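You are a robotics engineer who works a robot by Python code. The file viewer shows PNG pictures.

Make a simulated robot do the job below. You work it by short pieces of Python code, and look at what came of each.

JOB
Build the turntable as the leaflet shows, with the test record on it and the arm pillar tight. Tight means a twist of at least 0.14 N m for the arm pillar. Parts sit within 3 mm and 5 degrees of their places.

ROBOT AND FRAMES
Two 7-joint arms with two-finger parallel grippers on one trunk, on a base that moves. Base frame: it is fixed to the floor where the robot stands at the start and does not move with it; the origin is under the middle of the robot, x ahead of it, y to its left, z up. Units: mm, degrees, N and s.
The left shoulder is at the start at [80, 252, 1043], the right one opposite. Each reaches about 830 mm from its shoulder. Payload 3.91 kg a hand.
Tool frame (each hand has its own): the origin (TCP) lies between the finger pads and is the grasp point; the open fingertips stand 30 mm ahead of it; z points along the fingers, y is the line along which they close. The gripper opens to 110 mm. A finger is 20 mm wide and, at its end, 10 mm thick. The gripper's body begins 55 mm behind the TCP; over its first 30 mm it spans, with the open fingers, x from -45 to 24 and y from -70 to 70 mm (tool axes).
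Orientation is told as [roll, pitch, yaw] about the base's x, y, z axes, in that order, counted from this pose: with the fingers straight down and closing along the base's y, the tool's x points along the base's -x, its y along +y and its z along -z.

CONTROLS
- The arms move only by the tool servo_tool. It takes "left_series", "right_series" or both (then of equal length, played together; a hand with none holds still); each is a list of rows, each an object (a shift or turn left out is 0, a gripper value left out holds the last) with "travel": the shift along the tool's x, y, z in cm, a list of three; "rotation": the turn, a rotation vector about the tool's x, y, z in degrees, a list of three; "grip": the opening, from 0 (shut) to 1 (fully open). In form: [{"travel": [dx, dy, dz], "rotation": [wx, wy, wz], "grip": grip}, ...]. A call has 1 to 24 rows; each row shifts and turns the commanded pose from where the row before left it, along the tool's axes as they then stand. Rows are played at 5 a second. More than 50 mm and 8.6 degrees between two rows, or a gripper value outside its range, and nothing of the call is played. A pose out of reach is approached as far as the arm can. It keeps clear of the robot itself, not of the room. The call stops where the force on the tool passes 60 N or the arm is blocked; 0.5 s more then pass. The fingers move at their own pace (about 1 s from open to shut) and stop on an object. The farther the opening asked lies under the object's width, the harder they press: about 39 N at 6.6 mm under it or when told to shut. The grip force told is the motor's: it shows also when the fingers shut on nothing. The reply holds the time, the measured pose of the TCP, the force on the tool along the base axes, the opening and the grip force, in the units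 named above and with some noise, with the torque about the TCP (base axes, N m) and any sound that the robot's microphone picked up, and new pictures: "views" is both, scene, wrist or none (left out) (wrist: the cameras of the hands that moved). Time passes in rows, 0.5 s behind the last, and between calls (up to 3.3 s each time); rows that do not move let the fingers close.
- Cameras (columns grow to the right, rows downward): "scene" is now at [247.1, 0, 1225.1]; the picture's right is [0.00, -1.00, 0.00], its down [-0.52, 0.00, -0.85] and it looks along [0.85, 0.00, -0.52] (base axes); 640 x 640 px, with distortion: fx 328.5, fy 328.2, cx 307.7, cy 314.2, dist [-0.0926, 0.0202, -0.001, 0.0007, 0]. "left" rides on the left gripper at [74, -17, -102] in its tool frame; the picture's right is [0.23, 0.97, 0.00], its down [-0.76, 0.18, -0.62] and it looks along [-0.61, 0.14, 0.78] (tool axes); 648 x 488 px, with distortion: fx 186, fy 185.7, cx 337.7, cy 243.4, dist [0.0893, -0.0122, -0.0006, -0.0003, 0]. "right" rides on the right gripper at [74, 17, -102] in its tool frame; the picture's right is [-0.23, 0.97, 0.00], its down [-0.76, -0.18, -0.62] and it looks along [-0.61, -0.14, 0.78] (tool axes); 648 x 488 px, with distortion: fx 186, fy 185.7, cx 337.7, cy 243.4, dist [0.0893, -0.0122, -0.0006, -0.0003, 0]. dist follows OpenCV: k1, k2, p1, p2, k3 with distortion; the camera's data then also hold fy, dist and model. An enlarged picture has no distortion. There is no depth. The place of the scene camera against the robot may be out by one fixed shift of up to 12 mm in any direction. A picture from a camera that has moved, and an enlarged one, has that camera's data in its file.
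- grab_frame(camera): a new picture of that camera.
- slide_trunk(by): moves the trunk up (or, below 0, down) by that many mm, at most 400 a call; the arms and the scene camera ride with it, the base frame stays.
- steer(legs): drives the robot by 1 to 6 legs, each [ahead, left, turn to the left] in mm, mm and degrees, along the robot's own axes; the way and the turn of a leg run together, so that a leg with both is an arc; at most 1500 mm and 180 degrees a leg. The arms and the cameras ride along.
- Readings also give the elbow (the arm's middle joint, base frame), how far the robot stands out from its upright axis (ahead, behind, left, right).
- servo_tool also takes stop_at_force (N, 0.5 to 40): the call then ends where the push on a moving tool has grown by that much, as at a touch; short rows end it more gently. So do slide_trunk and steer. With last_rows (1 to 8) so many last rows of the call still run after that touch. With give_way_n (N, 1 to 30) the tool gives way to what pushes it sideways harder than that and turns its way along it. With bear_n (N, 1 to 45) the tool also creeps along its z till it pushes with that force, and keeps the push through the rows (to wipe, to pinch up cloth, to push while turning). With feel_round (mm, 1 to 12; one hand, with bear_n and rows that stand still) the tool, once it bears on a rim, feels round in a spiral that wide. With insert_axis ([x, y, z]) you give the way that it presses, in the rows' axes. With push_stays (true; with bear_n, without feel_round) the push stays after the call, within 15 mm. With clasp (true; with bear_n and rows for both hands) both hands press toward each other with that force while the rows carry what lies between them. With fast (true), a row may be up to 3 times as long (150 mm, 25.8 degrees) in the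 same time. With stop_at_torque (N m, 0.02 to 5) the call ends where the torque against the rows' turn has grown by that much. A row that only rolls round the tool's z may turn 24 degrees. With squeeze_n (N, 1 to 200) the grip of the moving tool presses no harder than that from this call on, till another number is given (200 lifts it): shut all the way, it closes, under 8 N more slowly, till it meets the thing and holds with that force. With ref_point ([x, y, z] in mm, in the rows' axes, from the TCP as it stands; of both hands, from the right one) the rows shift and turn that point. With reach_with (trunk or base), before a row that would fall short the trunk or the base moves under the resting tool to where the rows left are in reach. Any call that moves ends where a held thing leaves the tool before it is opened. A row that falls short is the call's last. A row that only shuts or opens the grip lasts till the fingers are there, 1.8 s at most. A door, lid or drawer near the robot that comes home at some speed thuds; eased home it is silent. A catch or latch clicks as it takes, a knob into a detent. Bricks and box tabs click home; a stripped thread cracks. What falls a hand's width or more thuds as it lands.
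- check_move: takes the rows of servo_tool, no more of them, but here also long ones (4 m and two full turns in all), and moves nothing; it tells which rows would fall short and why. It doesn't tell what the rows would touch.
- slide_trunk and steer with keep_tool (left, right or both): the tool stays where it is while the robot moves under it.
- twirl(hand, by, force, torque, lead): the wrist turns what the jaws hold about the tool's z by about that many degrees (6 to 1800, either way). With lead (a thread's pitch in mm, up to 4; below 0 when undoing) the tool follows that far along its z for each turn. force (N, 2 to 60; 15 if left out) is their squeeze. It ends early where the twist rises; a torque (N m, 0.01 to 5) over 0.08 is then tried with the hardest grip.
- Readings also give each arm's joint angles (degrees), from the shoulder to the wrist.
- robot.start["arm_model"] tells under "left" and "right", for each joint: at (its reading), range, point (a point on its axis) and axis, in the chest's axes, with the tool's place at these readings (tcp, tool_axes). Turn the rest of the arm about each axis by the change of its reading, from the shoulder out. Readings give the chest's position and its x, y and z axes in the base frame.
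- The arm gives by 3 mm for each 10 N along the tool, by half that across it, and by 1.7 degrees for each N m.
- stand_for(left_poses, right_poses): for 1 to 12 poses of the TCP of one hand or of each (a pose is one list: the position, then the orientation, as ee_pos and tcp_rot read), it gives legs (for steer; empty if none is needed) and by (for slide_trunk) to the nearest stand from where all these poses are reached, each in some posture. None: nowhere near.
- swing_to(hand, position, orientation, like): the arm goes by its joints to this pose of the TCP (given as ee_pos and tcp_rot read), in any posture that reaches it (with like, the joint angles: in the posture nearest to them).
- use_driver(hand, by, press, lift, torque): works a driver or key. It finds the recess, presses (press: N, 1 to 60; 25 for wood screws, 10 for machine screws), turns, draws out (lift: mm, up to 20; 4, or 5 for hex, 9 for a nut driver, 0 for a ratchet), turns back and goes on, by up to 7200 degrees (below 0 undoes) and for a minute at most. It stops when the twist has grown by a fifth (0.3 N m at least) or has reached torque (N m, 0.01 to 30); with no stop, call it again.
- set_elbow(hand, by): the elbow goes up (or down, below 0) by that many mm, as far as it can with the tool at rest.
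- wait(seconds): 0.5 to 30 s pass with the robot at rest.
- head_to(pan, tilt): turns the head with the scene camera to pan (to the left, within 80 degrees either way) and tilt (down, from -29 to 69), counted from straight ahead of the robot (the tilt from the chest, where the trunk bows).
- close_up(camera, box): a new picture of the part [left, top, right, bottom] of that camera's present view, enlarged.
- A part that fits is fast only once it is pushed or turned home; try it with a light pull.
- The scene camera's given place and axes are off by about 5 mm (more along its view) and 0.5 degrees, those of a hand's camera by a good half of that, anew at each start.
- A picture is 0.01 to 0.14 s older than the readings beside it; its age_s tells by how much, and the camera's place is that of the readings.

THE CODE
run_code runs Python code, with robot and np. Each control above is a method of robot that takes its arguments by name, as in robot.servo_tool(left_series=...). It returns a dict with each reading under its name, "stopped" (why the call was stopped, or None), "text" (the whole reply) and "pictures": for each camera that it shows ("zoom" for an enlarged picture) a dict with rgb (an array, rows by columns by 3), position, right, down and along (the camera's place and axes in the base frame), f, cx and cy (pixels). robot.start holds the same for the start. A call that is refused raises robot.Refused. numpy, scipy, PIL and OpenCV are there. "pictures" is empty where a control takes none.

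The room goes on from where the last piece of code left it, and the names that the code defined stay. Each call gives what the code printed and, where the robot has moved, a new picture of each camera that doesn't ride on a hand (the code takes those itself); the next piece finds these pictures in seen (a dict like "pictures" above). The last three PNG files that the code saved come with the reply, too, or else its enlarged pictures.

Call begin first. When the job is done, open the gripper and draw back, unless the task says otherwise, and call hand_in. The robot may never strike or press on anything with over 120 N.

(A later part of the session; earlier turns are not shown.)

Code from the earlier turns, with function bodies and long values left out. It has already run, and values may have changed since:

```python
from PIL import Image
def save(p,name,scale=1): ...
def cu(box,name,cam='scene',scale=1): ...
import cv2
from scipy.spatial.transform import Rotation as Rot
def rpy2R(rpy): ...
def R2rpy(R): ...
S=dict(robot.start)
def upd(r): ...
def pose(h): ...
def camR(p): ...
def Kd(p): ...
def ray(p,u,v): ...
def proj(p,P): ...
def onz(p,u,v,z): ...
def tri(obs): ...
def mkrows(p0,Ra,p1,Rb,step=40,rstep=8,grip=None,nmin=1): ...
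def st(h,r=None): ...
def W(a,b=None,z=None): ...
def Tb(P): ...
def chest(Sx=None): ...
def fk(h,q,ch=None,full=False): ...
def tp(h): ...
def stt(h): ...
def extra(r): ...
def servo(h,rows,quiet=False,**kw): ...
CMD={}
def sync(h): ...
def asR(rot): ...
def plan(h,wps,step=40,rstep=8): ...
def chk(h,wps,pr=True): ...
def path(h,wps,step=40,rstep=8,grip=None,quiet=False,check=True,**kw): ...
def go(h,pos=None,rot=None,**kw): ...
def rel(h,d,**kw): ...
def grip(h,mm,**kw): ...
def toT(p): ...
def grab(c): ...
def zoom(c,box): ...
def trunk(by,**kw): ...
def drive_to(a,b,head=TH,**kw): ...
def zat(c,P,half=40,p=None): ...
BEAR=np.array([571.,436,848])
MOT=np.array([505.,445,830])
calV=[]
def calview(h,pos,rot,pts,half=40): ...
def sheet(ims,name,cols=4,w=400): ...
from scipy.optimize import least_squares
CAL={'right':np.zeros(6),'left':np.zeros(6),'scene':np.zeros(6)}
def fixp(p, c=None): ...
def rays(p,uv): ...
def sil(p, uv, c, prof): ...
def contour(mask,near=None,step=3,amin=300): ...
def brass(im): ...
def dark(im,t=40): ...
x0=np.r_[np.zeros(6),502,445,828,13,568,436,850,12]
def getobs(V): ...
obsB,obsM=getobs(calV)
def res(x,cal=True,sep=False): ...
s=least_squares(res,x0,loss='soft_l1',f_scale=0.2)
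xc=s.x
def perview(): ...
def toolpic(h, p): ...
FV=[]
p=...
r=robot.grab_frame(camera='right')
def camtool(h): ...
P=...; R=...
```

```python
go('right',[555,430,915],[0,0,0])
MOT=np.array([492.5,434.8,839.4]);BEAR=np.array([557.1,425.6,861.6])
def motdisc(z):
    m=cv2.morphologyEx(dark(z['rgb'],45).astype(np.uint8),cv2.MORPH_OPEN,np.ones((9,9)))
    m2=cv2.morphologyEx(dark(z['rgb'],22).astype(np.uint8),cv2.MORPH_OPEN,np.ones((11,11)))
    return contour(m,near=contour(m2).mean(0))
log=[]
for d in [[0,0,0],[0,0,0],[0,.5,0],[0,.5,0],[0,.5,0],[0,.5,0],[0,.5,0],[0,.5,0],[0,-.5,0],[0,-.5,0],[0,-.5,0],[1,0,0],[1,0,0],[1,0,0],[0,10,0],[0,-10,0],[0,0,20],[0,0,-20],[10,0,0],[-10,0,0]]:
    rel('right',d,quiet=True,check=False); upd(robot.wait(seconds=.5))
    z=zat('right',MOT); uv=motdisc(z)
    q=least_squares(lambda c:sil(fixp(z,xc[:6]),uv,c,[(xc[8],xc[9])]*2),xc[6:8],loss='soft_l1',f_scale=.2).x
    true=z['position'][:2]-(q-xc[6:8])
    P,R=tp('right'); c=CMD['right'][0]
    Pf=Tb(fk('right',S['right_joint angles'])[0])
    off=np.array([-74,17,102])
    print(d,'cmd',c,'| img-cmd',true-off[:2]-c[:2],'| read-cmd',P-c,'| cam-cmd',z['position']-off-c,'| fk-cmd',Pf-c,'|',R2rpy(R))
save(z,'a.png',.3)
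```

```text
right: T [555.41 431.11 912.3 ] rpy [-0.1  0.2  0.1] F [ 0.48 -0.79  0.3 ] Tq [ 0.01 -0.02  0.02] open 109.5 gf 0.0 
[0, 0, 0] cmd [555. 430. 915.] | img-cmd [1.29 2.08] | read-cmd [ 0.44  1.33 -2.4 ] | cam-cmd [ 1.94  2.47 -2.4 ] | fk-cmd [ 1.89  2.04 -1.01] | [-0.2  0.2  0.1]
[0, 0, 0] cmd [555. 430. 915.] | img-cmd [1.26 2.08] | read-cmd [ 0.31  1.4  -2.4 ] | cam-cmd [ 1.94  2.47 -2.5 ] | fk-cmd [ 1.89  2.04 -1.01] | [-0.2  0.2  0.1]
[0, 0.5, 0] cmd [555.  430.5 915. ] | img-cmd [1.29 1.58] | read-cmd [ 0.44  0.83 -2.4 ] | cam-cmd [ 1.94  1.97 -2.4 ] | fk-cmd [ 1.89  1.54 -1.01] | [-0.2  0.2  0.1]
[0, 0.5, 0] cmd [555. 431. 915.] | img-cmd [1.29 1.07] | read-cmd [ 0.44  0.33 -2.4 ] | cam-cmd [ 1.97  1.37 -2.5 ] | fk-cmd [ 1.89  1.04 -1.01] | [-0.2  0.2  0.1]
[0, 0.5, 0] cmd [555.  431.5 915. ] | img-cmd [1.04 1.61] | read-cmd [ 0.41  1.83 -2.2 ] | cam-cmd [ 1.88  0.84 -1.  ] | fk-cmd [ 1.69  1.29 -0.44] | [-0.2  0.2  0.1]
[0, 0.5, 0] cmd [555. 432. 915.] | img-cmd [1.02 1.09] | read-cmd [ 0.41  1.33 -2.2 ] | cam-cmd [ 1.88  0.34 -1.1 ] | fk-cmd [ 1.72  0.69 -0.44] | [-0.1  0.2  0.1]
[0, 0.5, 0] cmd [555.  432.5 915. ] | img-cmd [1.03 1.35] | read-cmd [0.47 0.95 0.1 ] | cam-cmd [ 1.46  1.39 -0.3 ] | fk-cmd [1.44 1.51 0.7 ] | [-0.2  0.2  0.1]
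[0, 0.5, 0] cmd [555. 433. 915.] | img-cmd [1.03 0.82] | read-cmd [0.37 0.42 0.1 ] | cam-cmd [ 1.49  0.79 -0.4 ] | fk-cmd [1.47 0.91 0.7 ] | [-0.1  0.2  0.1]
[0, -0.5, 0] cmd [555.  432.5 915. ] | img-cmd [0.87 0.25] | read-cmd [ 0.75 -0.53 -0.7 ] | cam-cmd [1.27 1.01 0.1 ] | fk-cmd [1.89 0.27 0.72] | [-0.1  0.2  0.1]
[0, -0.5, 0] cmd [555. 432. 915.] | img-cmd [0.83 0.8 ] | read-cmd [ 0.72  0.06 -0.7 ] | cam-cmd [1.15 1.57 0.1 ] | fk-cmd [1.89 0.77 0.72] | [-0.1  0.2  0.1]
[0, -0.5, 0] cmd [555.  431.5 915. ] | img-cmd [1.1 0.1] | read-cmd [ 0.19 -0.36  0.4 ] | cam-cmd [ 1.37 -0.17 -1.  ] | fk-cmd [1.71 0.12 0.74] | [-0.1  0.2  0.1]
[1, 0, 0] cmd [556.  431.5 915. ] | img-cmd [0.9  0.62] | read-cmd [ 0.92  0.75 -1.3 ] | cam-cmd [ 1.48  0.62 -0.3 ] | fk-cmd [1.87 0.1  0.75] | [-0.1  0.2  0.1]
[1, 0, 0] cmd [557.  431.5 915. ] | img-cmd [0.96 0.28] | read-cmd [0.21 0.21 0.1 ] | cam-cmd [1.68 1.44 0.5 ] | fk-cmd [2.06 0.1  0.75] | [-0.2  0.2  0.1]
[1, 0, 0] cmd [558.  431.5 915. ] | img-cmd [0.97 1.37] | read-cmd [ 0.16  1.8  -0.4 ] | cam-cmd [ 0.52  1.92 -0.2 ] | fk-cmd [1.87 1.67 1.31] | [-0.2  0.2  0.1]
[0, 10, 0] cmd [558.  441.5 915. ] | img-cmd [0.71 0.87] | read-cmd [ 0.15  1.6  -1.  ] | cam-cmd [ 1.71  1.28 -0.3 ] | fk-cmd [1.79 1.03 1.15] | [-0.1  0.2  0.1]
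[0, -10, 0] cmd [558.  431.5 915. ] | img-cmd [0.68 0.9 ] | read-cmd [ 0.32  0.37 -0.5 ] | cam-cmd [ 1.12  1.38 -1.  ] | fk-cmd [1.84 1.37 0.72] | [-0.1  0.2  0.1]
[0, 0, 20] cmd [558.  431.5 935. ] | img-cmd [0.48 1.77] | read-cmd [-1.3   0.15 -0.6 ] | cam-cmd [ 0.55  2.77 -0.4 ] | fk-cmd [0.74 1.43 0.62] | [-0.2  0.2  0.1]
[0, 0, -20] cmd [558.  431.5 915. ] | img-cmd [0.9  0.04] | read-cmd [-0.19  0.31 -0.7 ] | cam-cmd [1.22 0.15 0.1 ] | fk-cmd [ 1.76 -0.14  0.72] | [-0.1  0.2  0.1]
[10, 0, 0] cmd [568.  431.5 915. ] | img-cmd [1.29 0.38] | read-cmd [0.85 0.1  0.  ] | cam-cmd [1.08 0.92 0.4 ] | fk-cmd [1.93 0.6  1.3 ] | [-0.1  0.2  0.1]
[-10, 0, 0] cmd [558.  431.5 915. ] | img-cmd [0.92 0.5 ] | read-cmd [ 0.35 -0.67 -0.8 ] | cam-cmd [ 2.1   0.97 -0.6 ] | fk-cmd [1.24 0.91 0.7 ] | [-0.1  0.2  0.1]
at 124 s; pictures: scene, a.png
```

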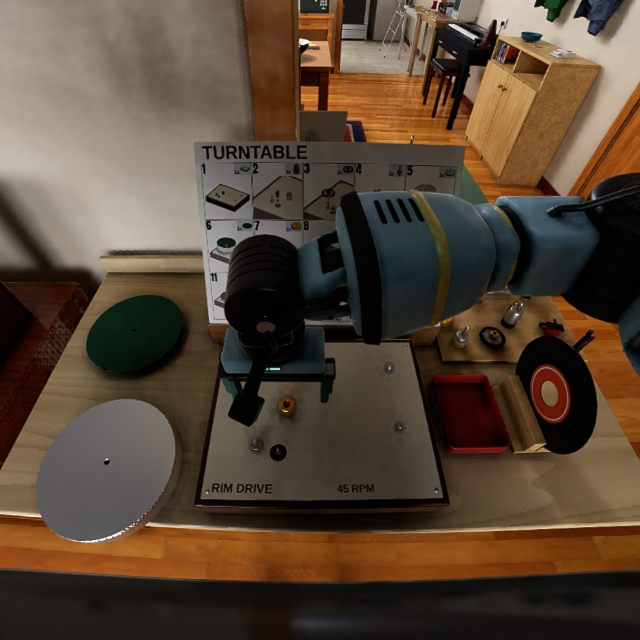

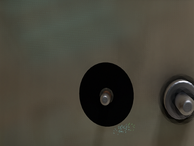

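```python
NOM={'right':(np.array([74,17,-102.]),Rot.from_euler('xyz',[-38.52,0.02,103.15],degrees=True).as_matrix())}
def toolpic(h,p):
    p=p.get('raw',p); q=dict(p); q['cam']=h; q['position']=NOM[h][0].copy(); q['right'],q['down'],q['along']=NOM[h][1].T
    return q
FV=[(o,sg,toolpic('right',p)) for o,sg,p in FV]
fo=[(0,1,1,335,163),(0,1,-1,334,313),(1,-1,1,366,159),(1,-1,-1,427,277),(2,1,1,339,166),(3,-1,1,343,166),(3,-1,-1,390,290),(4,1,1,346,162),(4,-1,1,206,192),(5,1,1,477,135),(5,-1,1,336,165)]
def resF(c,w,dy,zt=30):
    out=[]
    for k,sg,sx,u,v in fo:
        o,_,p=FV[k]; out+=list((proj(fixp(p,c),[sx*w,sg*(o/2+dy),zt])-[u,v])/8)
    return np.array(out)
s=least_squares(lambda x:np.r_[resF(x[:6],x[6],x[7])/0.2,x[:3]/4,x[3:6]/0.4],np.r_[np.zeros(6),9,0.5]);print(s.x,s.fun[:22]*.2)
n=len(obsM)
def res2(x,useF=True):
    c=x[:6]; out=[]
    for k in range(n):
        d=x[16+3*k:19+3*k]
        p,uv=obsM[k]; q=fixp(p,c); q['position']=q['position']+d
        e=sil(q,uv[::3],x[6:8],[(x[8],x[9]),(x[8],x[9])]); out.append(np.tanh(e/0.3)*0.3/0.05/np.sqrt(len(e)/4))
        p,uv=obsB[k]; q=fixp(p,c); q['position']=q['position']+d
        e=sil(q,uv[::3],x[10:12],[(x[8],x[13]),(x[12]-0.8,x[13]),(x[12],x[13]-0.8)]); out.append(np.tanh(e/0.3)*0.3/0.08/np.sqrt(len(e)/4))
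        out.append(d/0.6)
    if useF: out.append(resF(c,x[14],x[15])/0.2)
    return np.concatenate(out+[c[:3]/5,c[3:]/0.5,[(x[14]-9)/2,x[15]-0.5]])
xi=np.r_[xc,9,0.5,np.zeros(3*n)]
for k in range(n):
    p,uv=obsM[k]; q=least_squares(lambda c:sil(fixp(p,xc[:6]),uv,c,[(xc[8],xc[9])]*2),xc[6:8],loss='soft_l1',f_scale=.2); xi[16+3*k:18+3*k]=xc[6:8]-q.x
for uf in(False,True):
    s=least_squares(res2,xi,args=(uf,),max_nfev=40);print(s.x[:16],s.cost); print(s.x[16:].reshape(-1,3).std(0), np.sqrt(np.diag(np.linalg.inv(s.jac.T@s.jac)))[:14])
print(resF(s.x[:6],s.x[14],s.x[15]))
```

```text
[-1.97 -3.84 -7.3   0.12 -0.17 -0.08  9.81  0.9 ] [-0.04  0.17  0.05 -0.21 -0.11 -0.07  0.06  0.07 -0.    0.01 -0.06 -0.08  0.06  0.11  0.05  0.04 -0.02 -0.07 -0.03  0.06  0.06 -0.05]
[ -2.46  -4.39  -7.1    0.06   0.07  -0.2  492.72 435.13 839.71  11.84 556.4  425.25 861.38  10.82   9.     0.5 ] 261.155008121825
[0.68 0.6  0.59] [0.38 0.56 0.79 0.08 0.14 0.16 0.27 0.24 0.79 0.05 0.2  0.21 0.76 0.05]
[ -2.38  -3.95  -7.4    0.08  -0.03  -0.06 492.71 435.22 840.2   11.84 556.34 425.15 861.89  10.81   9.83   0.91] 264.11333246154584
[0.7  0.61 0.59] [0.25 0.21 0.37 0.07 0.09 0.07 0.21 0.19 0.48 0.04 0.19 0.18 0.43 0.04]
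[-0.08  0.2  -0.02 -0.18 -0.14 -0.08  0.03  0.08  0.01  0.02 -0.05 -0.08  0.05  0.13  0.08  0.04 -0.02 -0.07 -0.01  0.06  0.06 -0.05]
at 124 s; pictures: none, as the robot has not moved
```

```python
CAL['right']=s.x[:6].copy(); xcal=s.x.copy()
MOT=np.array([492.7,435.2,840.2]);BEAR=np.array([556.3,425.15,862]);ZP=840.
def cv_(k,j):
    q=fixp(calV[k][j]);q['position']=q['position']+xcal[16+3*k:19+3*k];return q
print('shaft tip',tri([(cv_(14,1),293,462),(cv_(12,1),251,233)]))
print('idler tip',tri([(cv_(14,1),366,322),(cv_(12,1),457,228)]))
_grab,_zoom=grab,zoom
def fuse(c,p):
    p['cam']=c
    if c in NOM:
        P,R=tp(c); R=camR(p)@NOM[c][1].T
        p2=P+R@NOM[c][0]
        if np.linalg.norm(p2-p['position'])<4: p['position']=(p2+p['position'])/2
    return fixp(p)
def grab(c): return fuse(c,_grab(c))
def zoom(c,box): return fuse(c,_zoom(c,box))
def zat(c,P,half=40,p=None):
    p=p or grab(c)
    uv=proj(p,P); H,Wd=p['rgb'].shape[:2]
    hw=half*Wd/H
    u=np.clip(uv[0],hw,Wd-hw);v=np.clip(uv[1],half,H-half)
    return zoom(c,[u-hw,v-half,u+hw,v+half])
def circ(c,r,axis=(0,0,1),n=72):
    axis=np.array(axis,float);axis/=np.linalg.norm(axis); u=np.cross(axis,[1,0,0] if abs(axis[0])<.9 else [0,1,0]);u/=np.linalg.norm(u);v=np.cross(axis,u)
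    t=np.linspace(0,2*np.pi,n); return np.array(c,float)+r*(np.outer(np.cos(t),u)+np.outer(np.sin(t),v))
def draw(p,curves=(),scale=1,gamma=0.7,col=(0,255,255),pts=()):
    im=(255*(p['rgb']/255.)**gamma).astype(np.uint8)
    im=cv2.resize(im,None,fx=scale,fy=scale,interpolation=cv2.INTER_CUBIC)
    for C in curves:
        uv=(proj(p,C)+0.5)*scale-0.5
        if np.abs(uv).max()<1e5: cv2.polylines(im,[np.round(uv*16).astype(np.int32)],False,col,1,cv2.LINE_AA,4)
    for P in pts:
        uv=(proj(p,P)+0.5)*scale-0.5; cv2.drawMarker(im,tuple(int(round(x)) for x in uv),(255,0,255),cv2.MARKER_CROSS,9,1)
    return im
def rings(c,prof): return [circ([c[0],c[1],z],r) for z,r in prof]
def out(im,name): Image.fromarray(im).save(name)
def settle(t=.5): return upd(robot.wait(seconds=t))
PIL_=np.array([625,262,850.]);REST=np.array([525,260,850.])
V=[]
for pos,rot in [([580,280,930],[0,0,0]),([575,260,920],[0,0,-90]),([575,270,920],[0,0,70])]:
    go('right',pos,rot,quiet=True);settle(); p=grab('right'); V.append([zat('right',P,34,p) for P in(PIL_,REST)])
go('right',[560,280,960],[0,0,0])
sheet([draw(v[0]) for v in V]+[draw(v[1]) for v in V],'a.png',3,648)
```

```text
shaft tip (array([488.01, 436.  , 848.69]), array([6.19, 6.19]))
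idler tip (array([495.46, 454.94, 843.26]), array([6.71, 6.71]))
right: T [559.66 279.11 961.7 ] rpy [-0.   0.1  0. ] F [ 0.57 -0.13  0.  ] Tq [ 0.01  0.   -0.01] open 109.5 gf 0.0
at 136 s; pictures: scene, a.png
```

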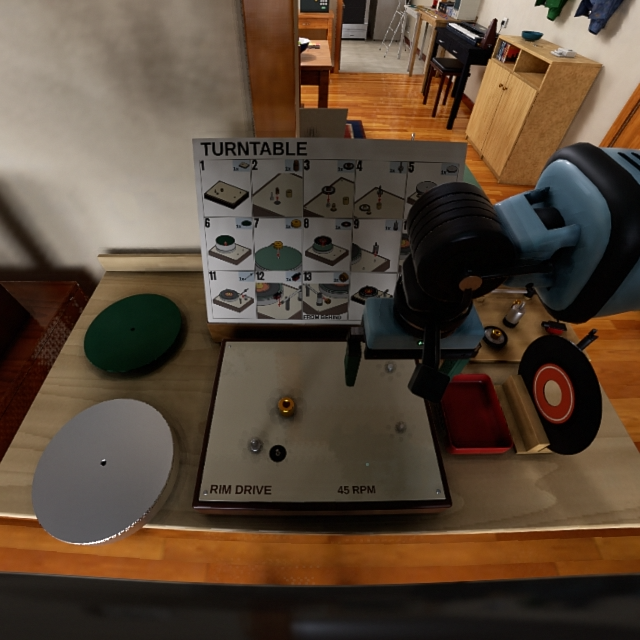

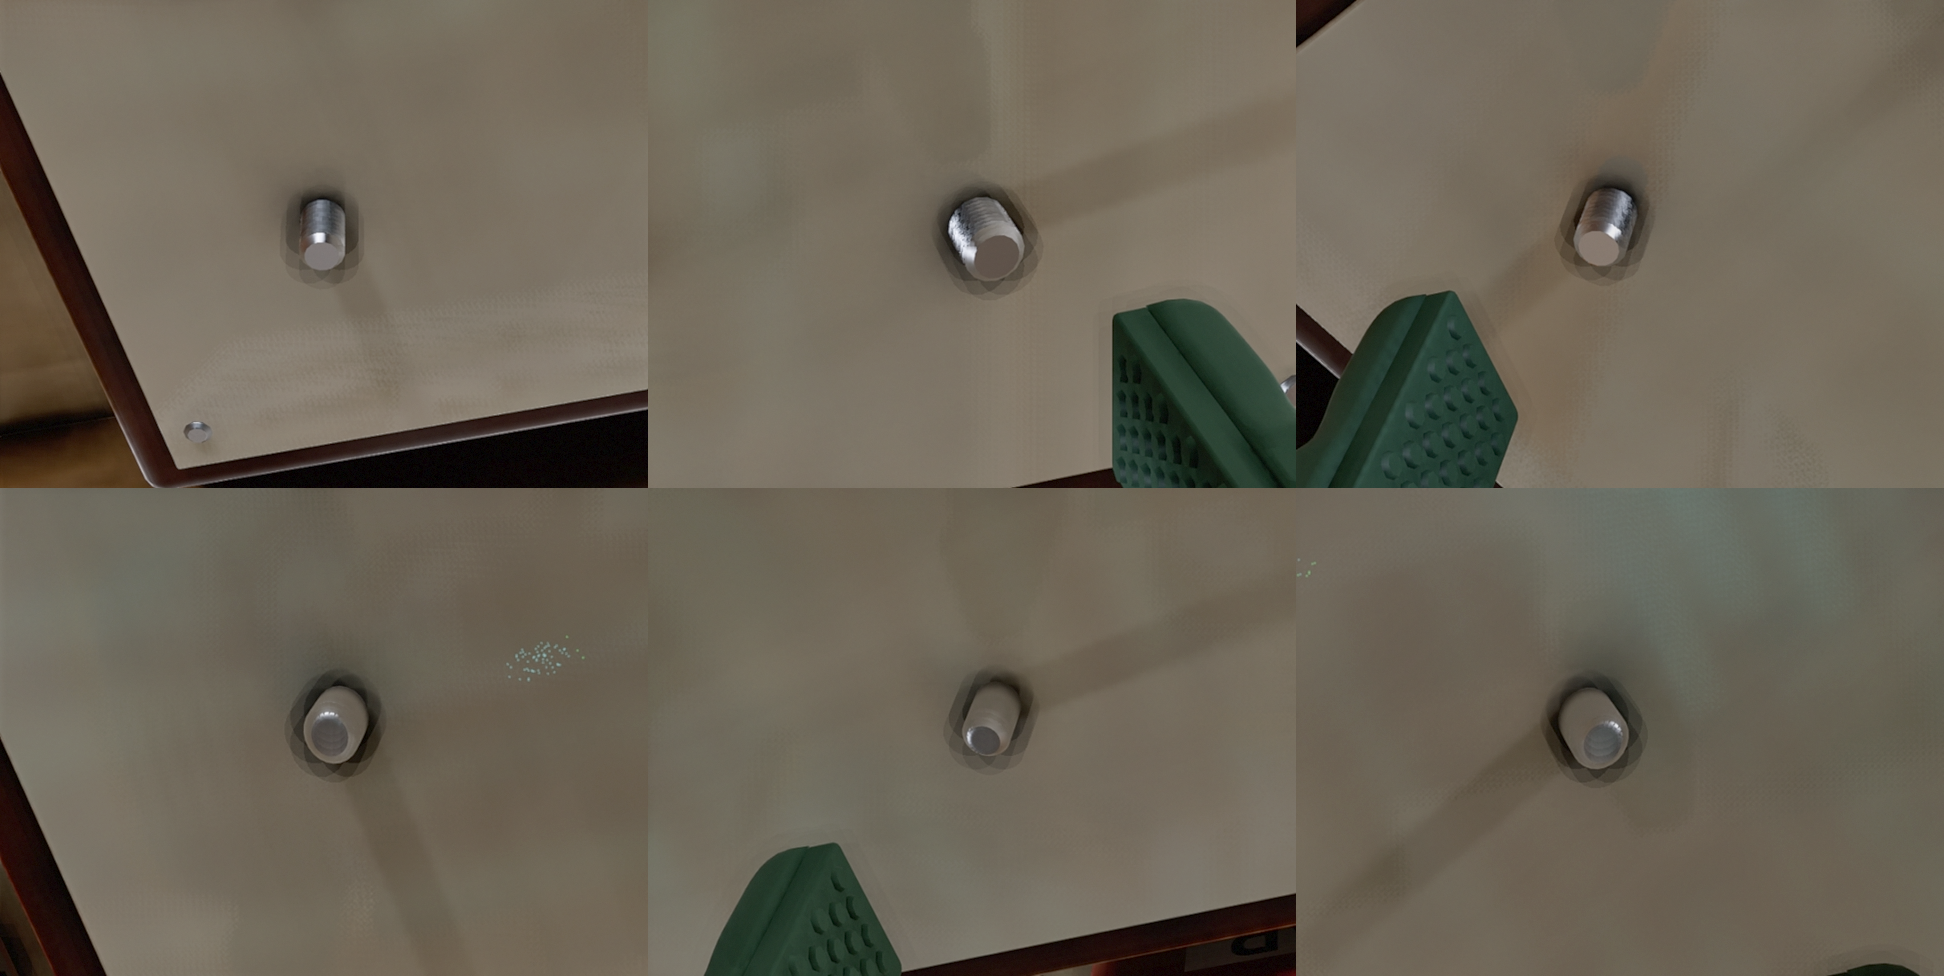

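```python
for k in(10,11,13): print(k,'shaft tip',tri([(cv_(14,1),293,462),(cv_(k,1),251,233)]),'idler tip',tri([(cv_(14,1),366,322),(cv_(k,1),457,228)]))
def trs(views,pix,cols=3,w=648,h=488):
    return tri([(v,u%w,y%h) for v,(u,y) in zip(views,pix)])
PST=trs([v[0] for v in V],[(322.5,256),(996,257),(1600,248)]);print(PST)
RST=trs([v[1] for v in V],[(329,737),(984,740),(1602,742)]);print(RST)
PST=PST[0];RST=RST[0]
sheet([draw(v[0],rings(PST,[(840,4),(PST[2],3)])) for v in V]+[draw(v[1],rings(RST,[(840,4),(RST[2],2.5)])) for v in V],'a.png',3,500)
```

```text
10 shaft tip (array([491.32, 431.55, 849.28]), array([1.4, 1.4])) idler tip (array([498.45, 456.59, 852.17]), array([2.33, 2.33]))
11 shaft tip (array([490.94, 441.61, 860.29]), array([2.45, 2.45])) idler tip (array([496.69, 461.64, 858.62]), array([4.12, 4.12]))
13 shaft tip (array([492.77, 435.13, 853.67]), array([0.17, 0.17])) idler tip (array([500.63, 466.4 , 866.52]), array([0.1, 0.1]))
(array([626.63, 260.82, 851.97]), array([1.03, 0.97, 0.08]))
(array([527.1 , 259.67, 851.55]), array([1.06, 0.9 , 0.39]))
at 136 s; pictures: a.png
```

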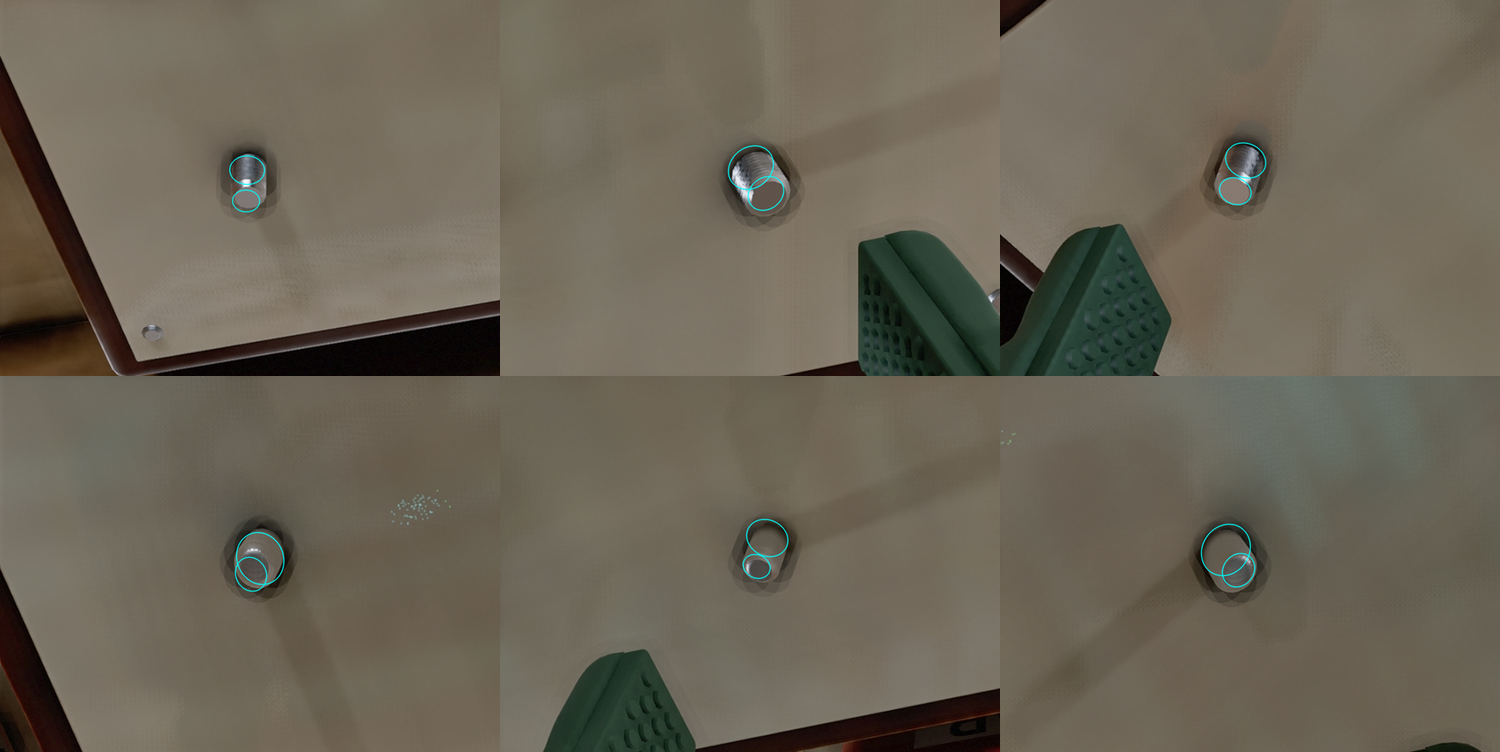

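```python
SHAFT=np.array([492.7,435.2,853.7]);IPOST=np.array([500.6,466.4,866.5])
go('right',[560,280,1070],[0,0,0])
drive_to(190,190)
stt('right')
go('right',[700,20,1060],[0,0,0]);settle()
p1=grab('right');out(draw(p1,scale=2),'a.png')
go('right',[700,-120,1060],[0,0,0]);settle()
p2=grab('right');out(draw(p2,scale=2),'b.png')
```

```text
right: T [ 560.86  278.98 1070.7 ] rpy [-0.   0.1  0. ] F [-0.41 -1.3   0.3 ] Tq [ 0.01 -0.02 -0.01] open 109.5 gf 0.1 
robot at [192.11 189.45   0.  ] -18.4 None stands out [445.0, 286.0, 604.0, 476.0]
right: T [ 589.65   74.76 1071.3 ] rpy [-0.   0.1  0. ] F [-0.38 -0.13  0.8 ] Tq [-0.03 -0.    0.03] open 109.5 gf 0.1 
right: T [ 700.68   17.75 1057.5 ] rpy [-0.   0.1  0. ] F [-0.1   0.28 -0.2 ] Tq [-0.01  0.01 -0.03] open 109.5 gf 0.0 
right: T [ 700.36 -119.66 1059.6 ] rpy [0.1 0.1 0. ] F [0.  0.  0.2] Tq [-0.01 -0.    0.  ] open 109.5 gf 0.0
at 144 s; pictures: scene, a.png, b.png
```

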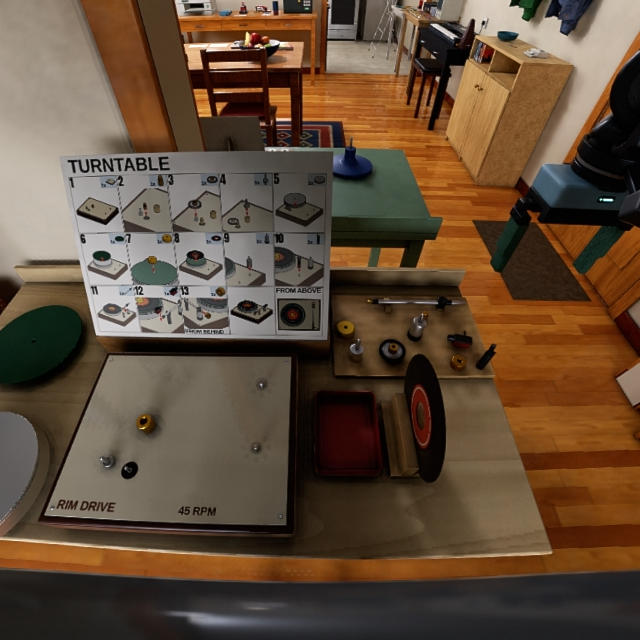

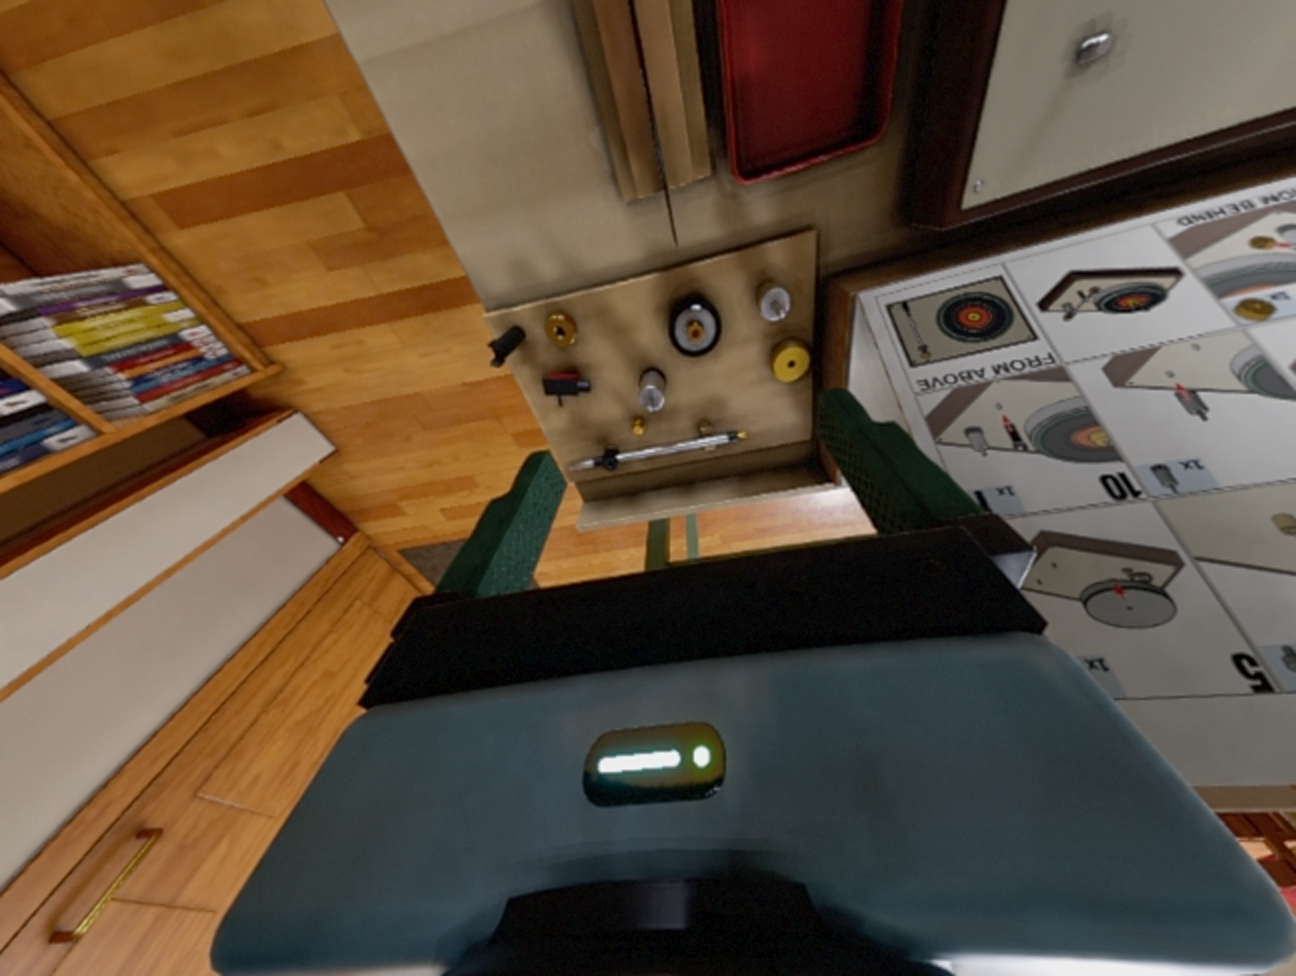

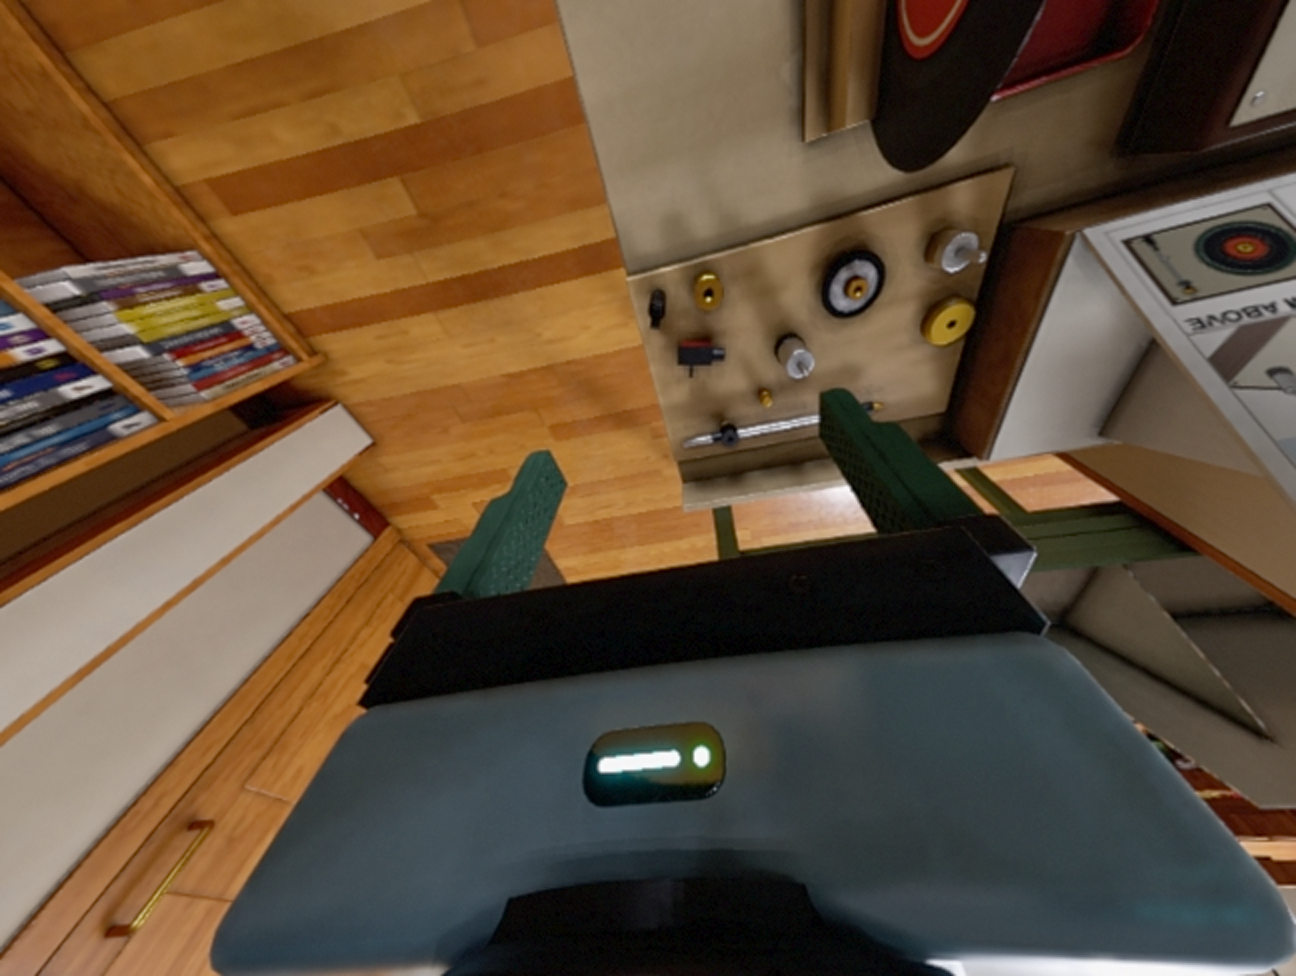

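```python
def t2(a,b,pa=None,pb=None,s=2): 
    return tri([(pa or p1,(a[0]+.5)/s-.5,(a[1]+.5)/s-.5),(pb or p2,(b[0]+.5)/s-.5,(b[1]+.5)/s-.5)])
for n_,a,b in [('board NR',(485,314),(627,277)),('board NL',(817,229),(1015,166)),('adapter',(791,363),(952,323)),('idler',(696,330),(857,290)),('cw',(560,331),(708,295)),('pillar tip',(654,407),(807,374)),('pulley',(638,429),(767,402)),('armhub',(609,465),(729,439)),('arm plug',(747,435),(882,406)),('arm end',(570,468),(684,444)),('head',(562,387),(695,357)),('rest',(500,352),(657,318)),('spindle tip',(779,308),(984,257)),('leaflet BR',(859,292),(1083,231)),('stand',(822,277),(1016,224)),('rack FR',(625,203),(805,141)),('plate FR',(961,210),(1231,126))]:
    print(n_,t2(a,b))
pS=fuse('scene',toT(seen['scene']))
for uv in[(875,118),(890,160),(908,171),(940,159),(980,112),(1020,55),(1044,2),(886,2)]:
    o,D=ray(p2,uv[0]/2,uv[1]/2); b0=onz(p1,676/2,243/2,880)[1]; print(uv,o+D*(b0-o[1])/D[1])
print(onz(p1,676/2,243/2,880),onz(p1,631/2,0,880))
```

```text
board NR (array([ 672.49, -160.06,  781.4 ]), array([0.01, 0.01]))
board NL (array([675.66, 138.49, 785.68]), array([0.56, 0.56]))
adapter (array([773.11, 112.64, 802.19]), array([0.61, 0.61]))
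idler (array([722.29,  29.44, 806.27]), array([1.7, 1.7]))
cw (array([697.19, -92.5 , 800.5 ]), array([1.16, 1.16]))
pillar tip (array([767.79, -20.61, 845.47]), array([1.38, 1.38]))
pulley (array([805.48, -50.45, 808.79]), array([1.18, 1.18]))
armhub (array([838.15, -94.28, 814.43]), array([0.17, 0.17]))
arm plug (array([840.9 ,  63.23, 804.96]), array([0.49, 0.49]))
arm end (array([ 840.09, -144.67,  802.43]), array([0.19, 0.19]))
head (array([ 747.17, -113.7 ,  799.43]), array([0.93, 0.93]))
rest (array([ 695.86, -136.99,  835.43]), array([1.77, 1.77]))
spindle tip (array([710.48,  94.65, 848.99]), array([2.46, 2.46]))
leaflet BR (array([713.73, 152.84, 846.1 ]), array([1.17, 1.17]))
stand (array([707.48, 138.1 , 805.09]), array([1.82, 1.82]))
rack FR (array([623.33,  -7.84, 784.04]), array([0.37, 0.37]))
plate FR (array([681.09, 212.86, 842.26]), array([0.2, 0.2]))
(875, 118) [623.81  28.1  814.14]
(890, 160) [644.54  28.1  844.51]
(908, 171) [650.07  28.1  870.47]
(940, 159) [646.15  28.1  902.83]
(980, 112) [632.26  28.1  927.93]
(1020, 55) [619.28  28.1  945.06]
(1044, 2) [608.43  28.1  950.8 ]
(886, 2) [578.69  28.1  813.27]
[647.76  28.1  880.  ] [558.11  27.82 880.  ]
at 144 s; pictures: none, as the robot has not moved
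```

```python
PUL=np.array([805,-50,798.]);PILP=np.array([768,-21,815.])
V=[]
for pos,rot in [([790,-70,910],[0,0,0]),([790,-60,910],[0,0,60]),([780,-70,910],[0,0,-70])]:
    go('right',pos,rot);settle(); p=grab('right'); V.append([zat('right',PUL,32,p),zat('right',PILP,45,p)])
go('right',[790,-60,910],[0,0,0])
sheet([draw(v[0]) for v in V]+[draw(v[1]) for v in V],'a.png',3,648)
```

```text
right: T [792.76 -66.8  908.2 ] rpy [0.  0.2 0. ] F [-0.03 -0.54  0.2 ] Tq [-0.02 -0.05 -0.02] open 109.5 gf 0.0 
right hand would fall short: row 3, 4, 5 (row 3: joint 7 at its end (1 is at the shoulder); short by 1.0 mm and 4.0 degrees; another posture of the arm reaches the last pose; with reach_with the robot looks for a place from which the rows are in reach)
Traceback (most recent call last):
  File "code29", line 5, in <module>
    go('right',pos,rot);settle(); p=grab('right'); V.append([zat('right',PUL,32,p),zat('right',PILP,45,p)])
    ~~^^^^^^^^^^^^^^^^^
  File "code14", line 33, in go
    def go(h,pos=None,rot=None,**kw): return path(h,[(pos,rot)],**kw)
                                             ~~~~^^^^^^^^^^^^^^^^^^^^
  File "code14", line 21, in path
    if check and not chk(h,wps,pr=False): raise RuntimeError('not in reach')
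                                          ^^^^^^^^^^^^^^^^^^^^^^^^^^^^^^^^^^
RuntimeError: not in reach
at 146 s; pictures: scene, 351_zoom.png, 352_zoom.png
```

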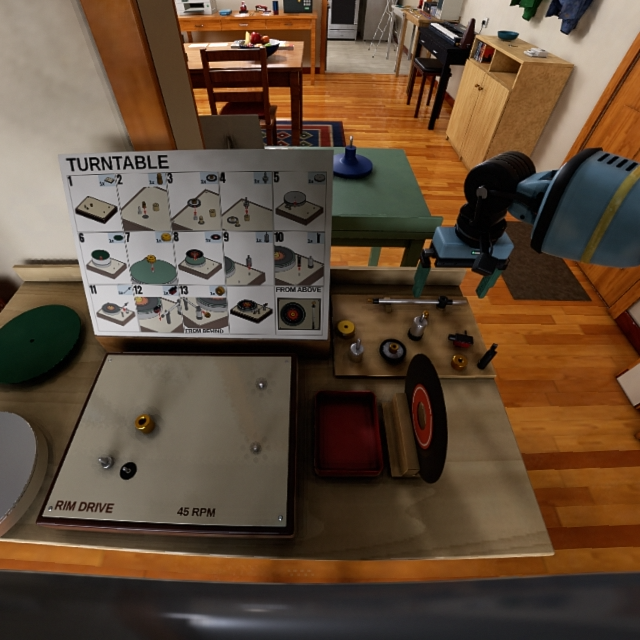

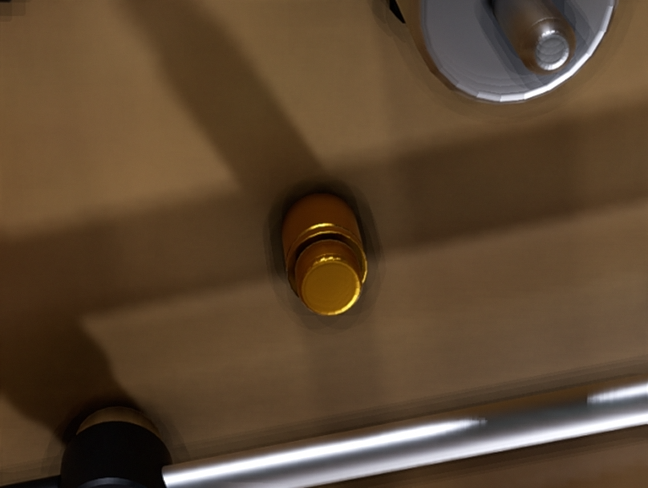

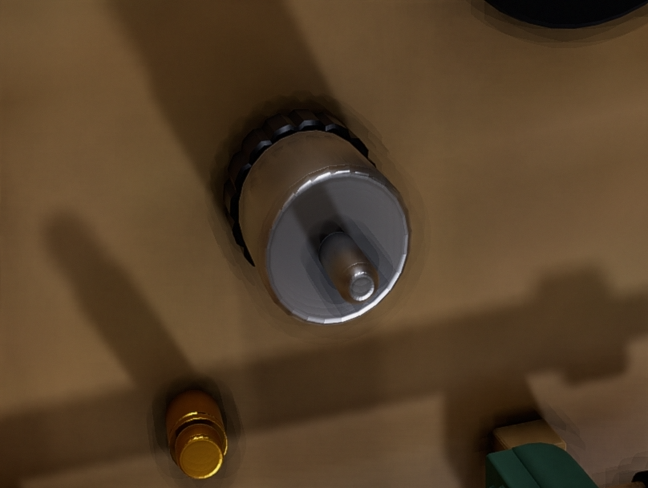

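```python
for pos,rot in [([790,-60,910],[0,0,-70]),([790,-50,910],[0,0,-140])]:
    go('right',pos,rot);settle(); p=grab('right'); V.append([zat('right',PUL,32,p),zat('right',PILP,45,p)])
go('right',[800,-50,900],[0,0,-20]); print(S['right_joint angles'])
sheet([draw(v[0]) for v in V]+[draw(v[1]) for v in V],'a.png',3,648)
```

```text
right: T [791.49 -59.22 908.6 ] rpy [ -0.1   0.1 -70. ] F [ 0.1  -1.23  0.3 ] Tq [-0.03  0.01 -0.02] open 109.5 gf 0.0 
right: T [791.89 -50.01 910.2 ] rpy [  -0.1    0.  -140.2] F [ 0.16 -0.16 -0.4 ] Tq [ 0.02  0.03 -0.02] open 109.5 gf 0.0 
right: T [800.68 -48.55 899.6 ] rpy [  0.    0.1 -19.6] F [ 0.13  0.25 -0.3 ] Tq [ 0.02 -0.   -0.03] open 109.5 gf 0.1 
[113.7, 32.2, -99.7, 71.4, -87.7, 79.8, -121.2]
at 155 s; pictures: scene, a.png
```

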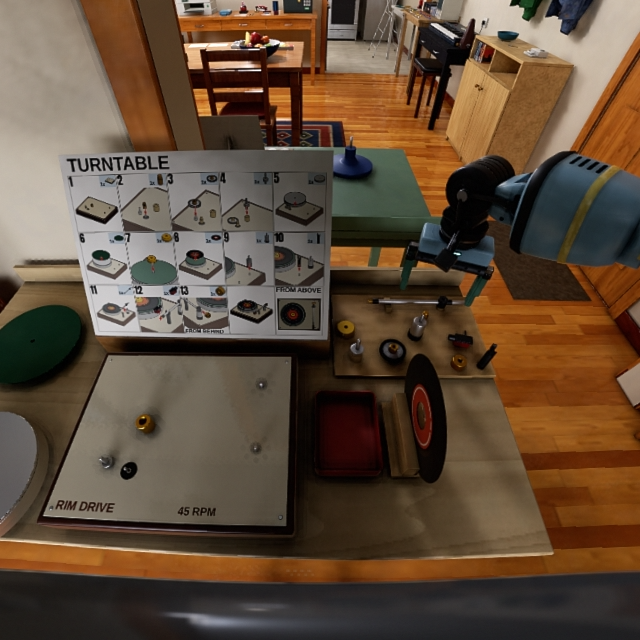

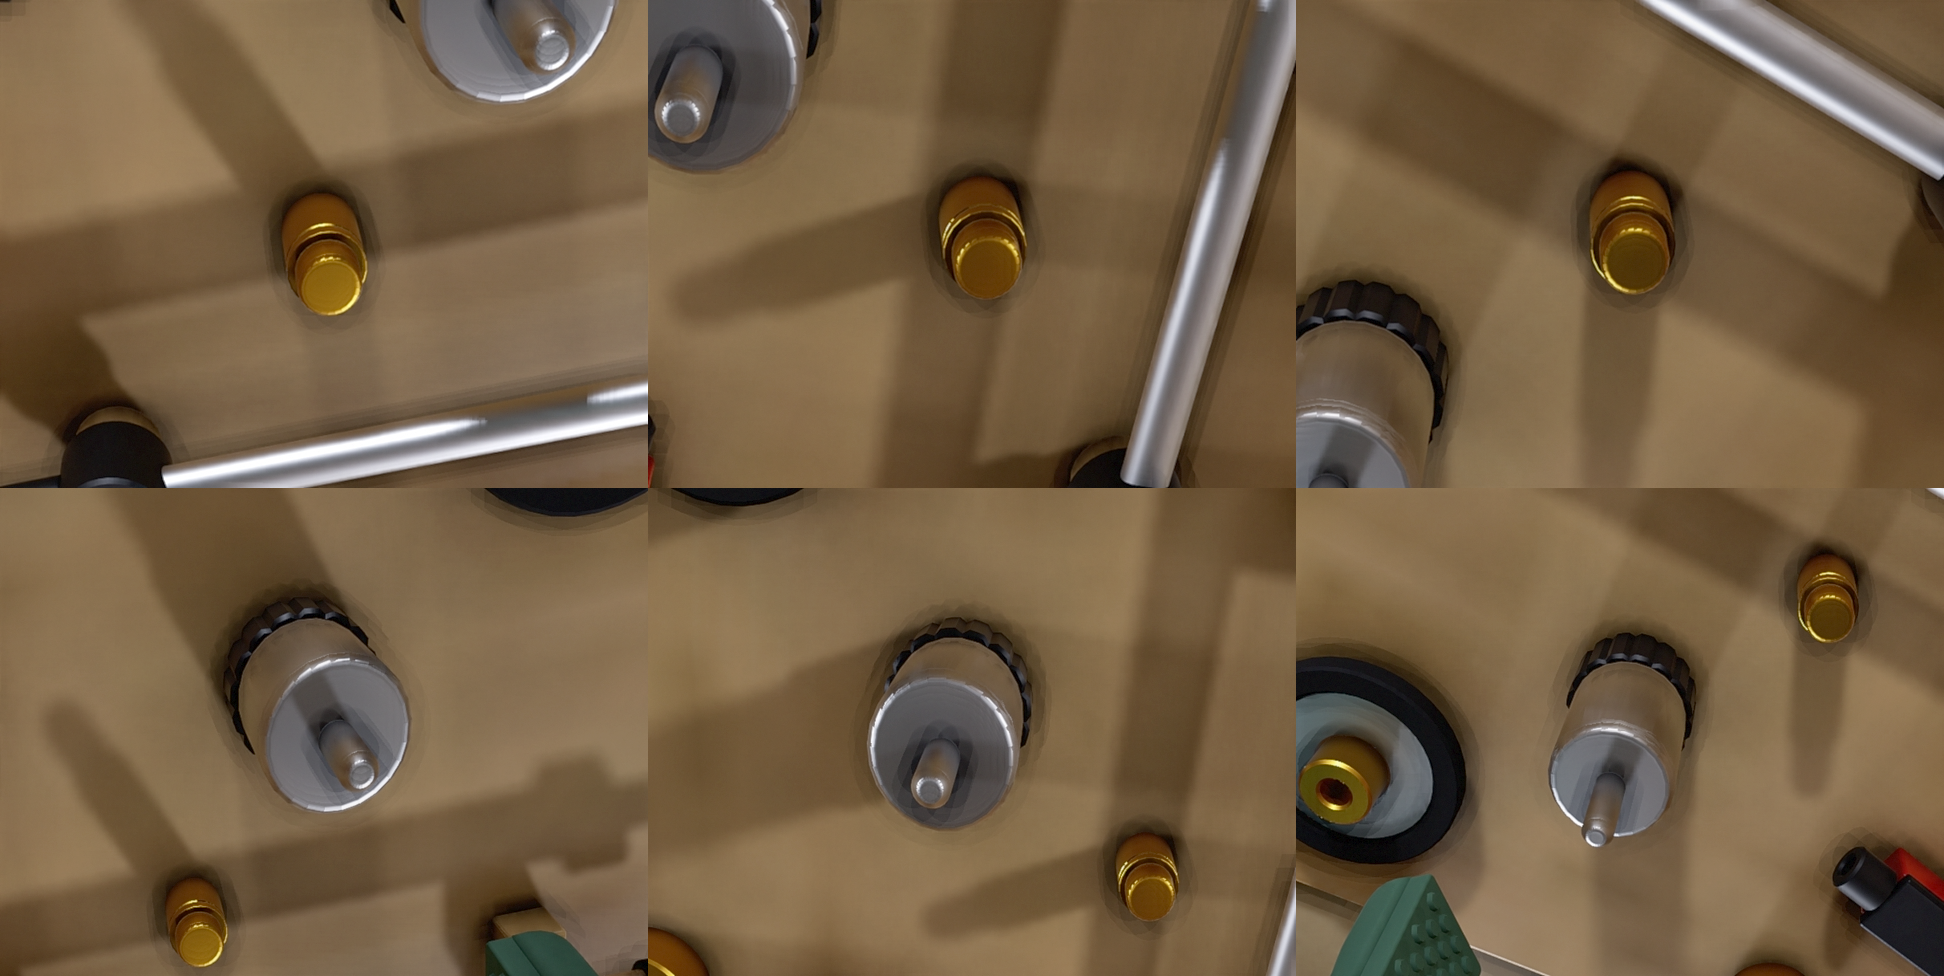

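```python
PUL=trs([v[0] for v in V],[(330,288),(987,267),(1634,264)]);print(PUL);PUL=PUL[0]
PILP=trs([v[1] for v in V],[(362,774),(929,791),(1595,837)]);print(PILP);PILP=PILP[0]
print(trs([v[1] for v in V],[(338,735),(942,753),(1610,784)]))
ZB=784
sheet([draw(v[0],rings(PUL,[(ZB,6),(ZB+18,6),(PUL[2],4)])) for v in V]+[draw(v[1],rings(PILP,[(ZB,15),(ZB+12,15),(ZB+44,13),(PILP[2],2)])) for v in V],'a.png',3,648)
```

```text
(array([806.27, -50.06, 811.17]), array([0.38, 0.68, 0.5 ]))
(array([764.87, -22.65, 853.64]), array([0.28, 0.34, 0.39]))
(array([764.77, -22.49, 832.96]), array([0.36, 0.33, 0.63]))
at 155 s; pictures: a.png
```

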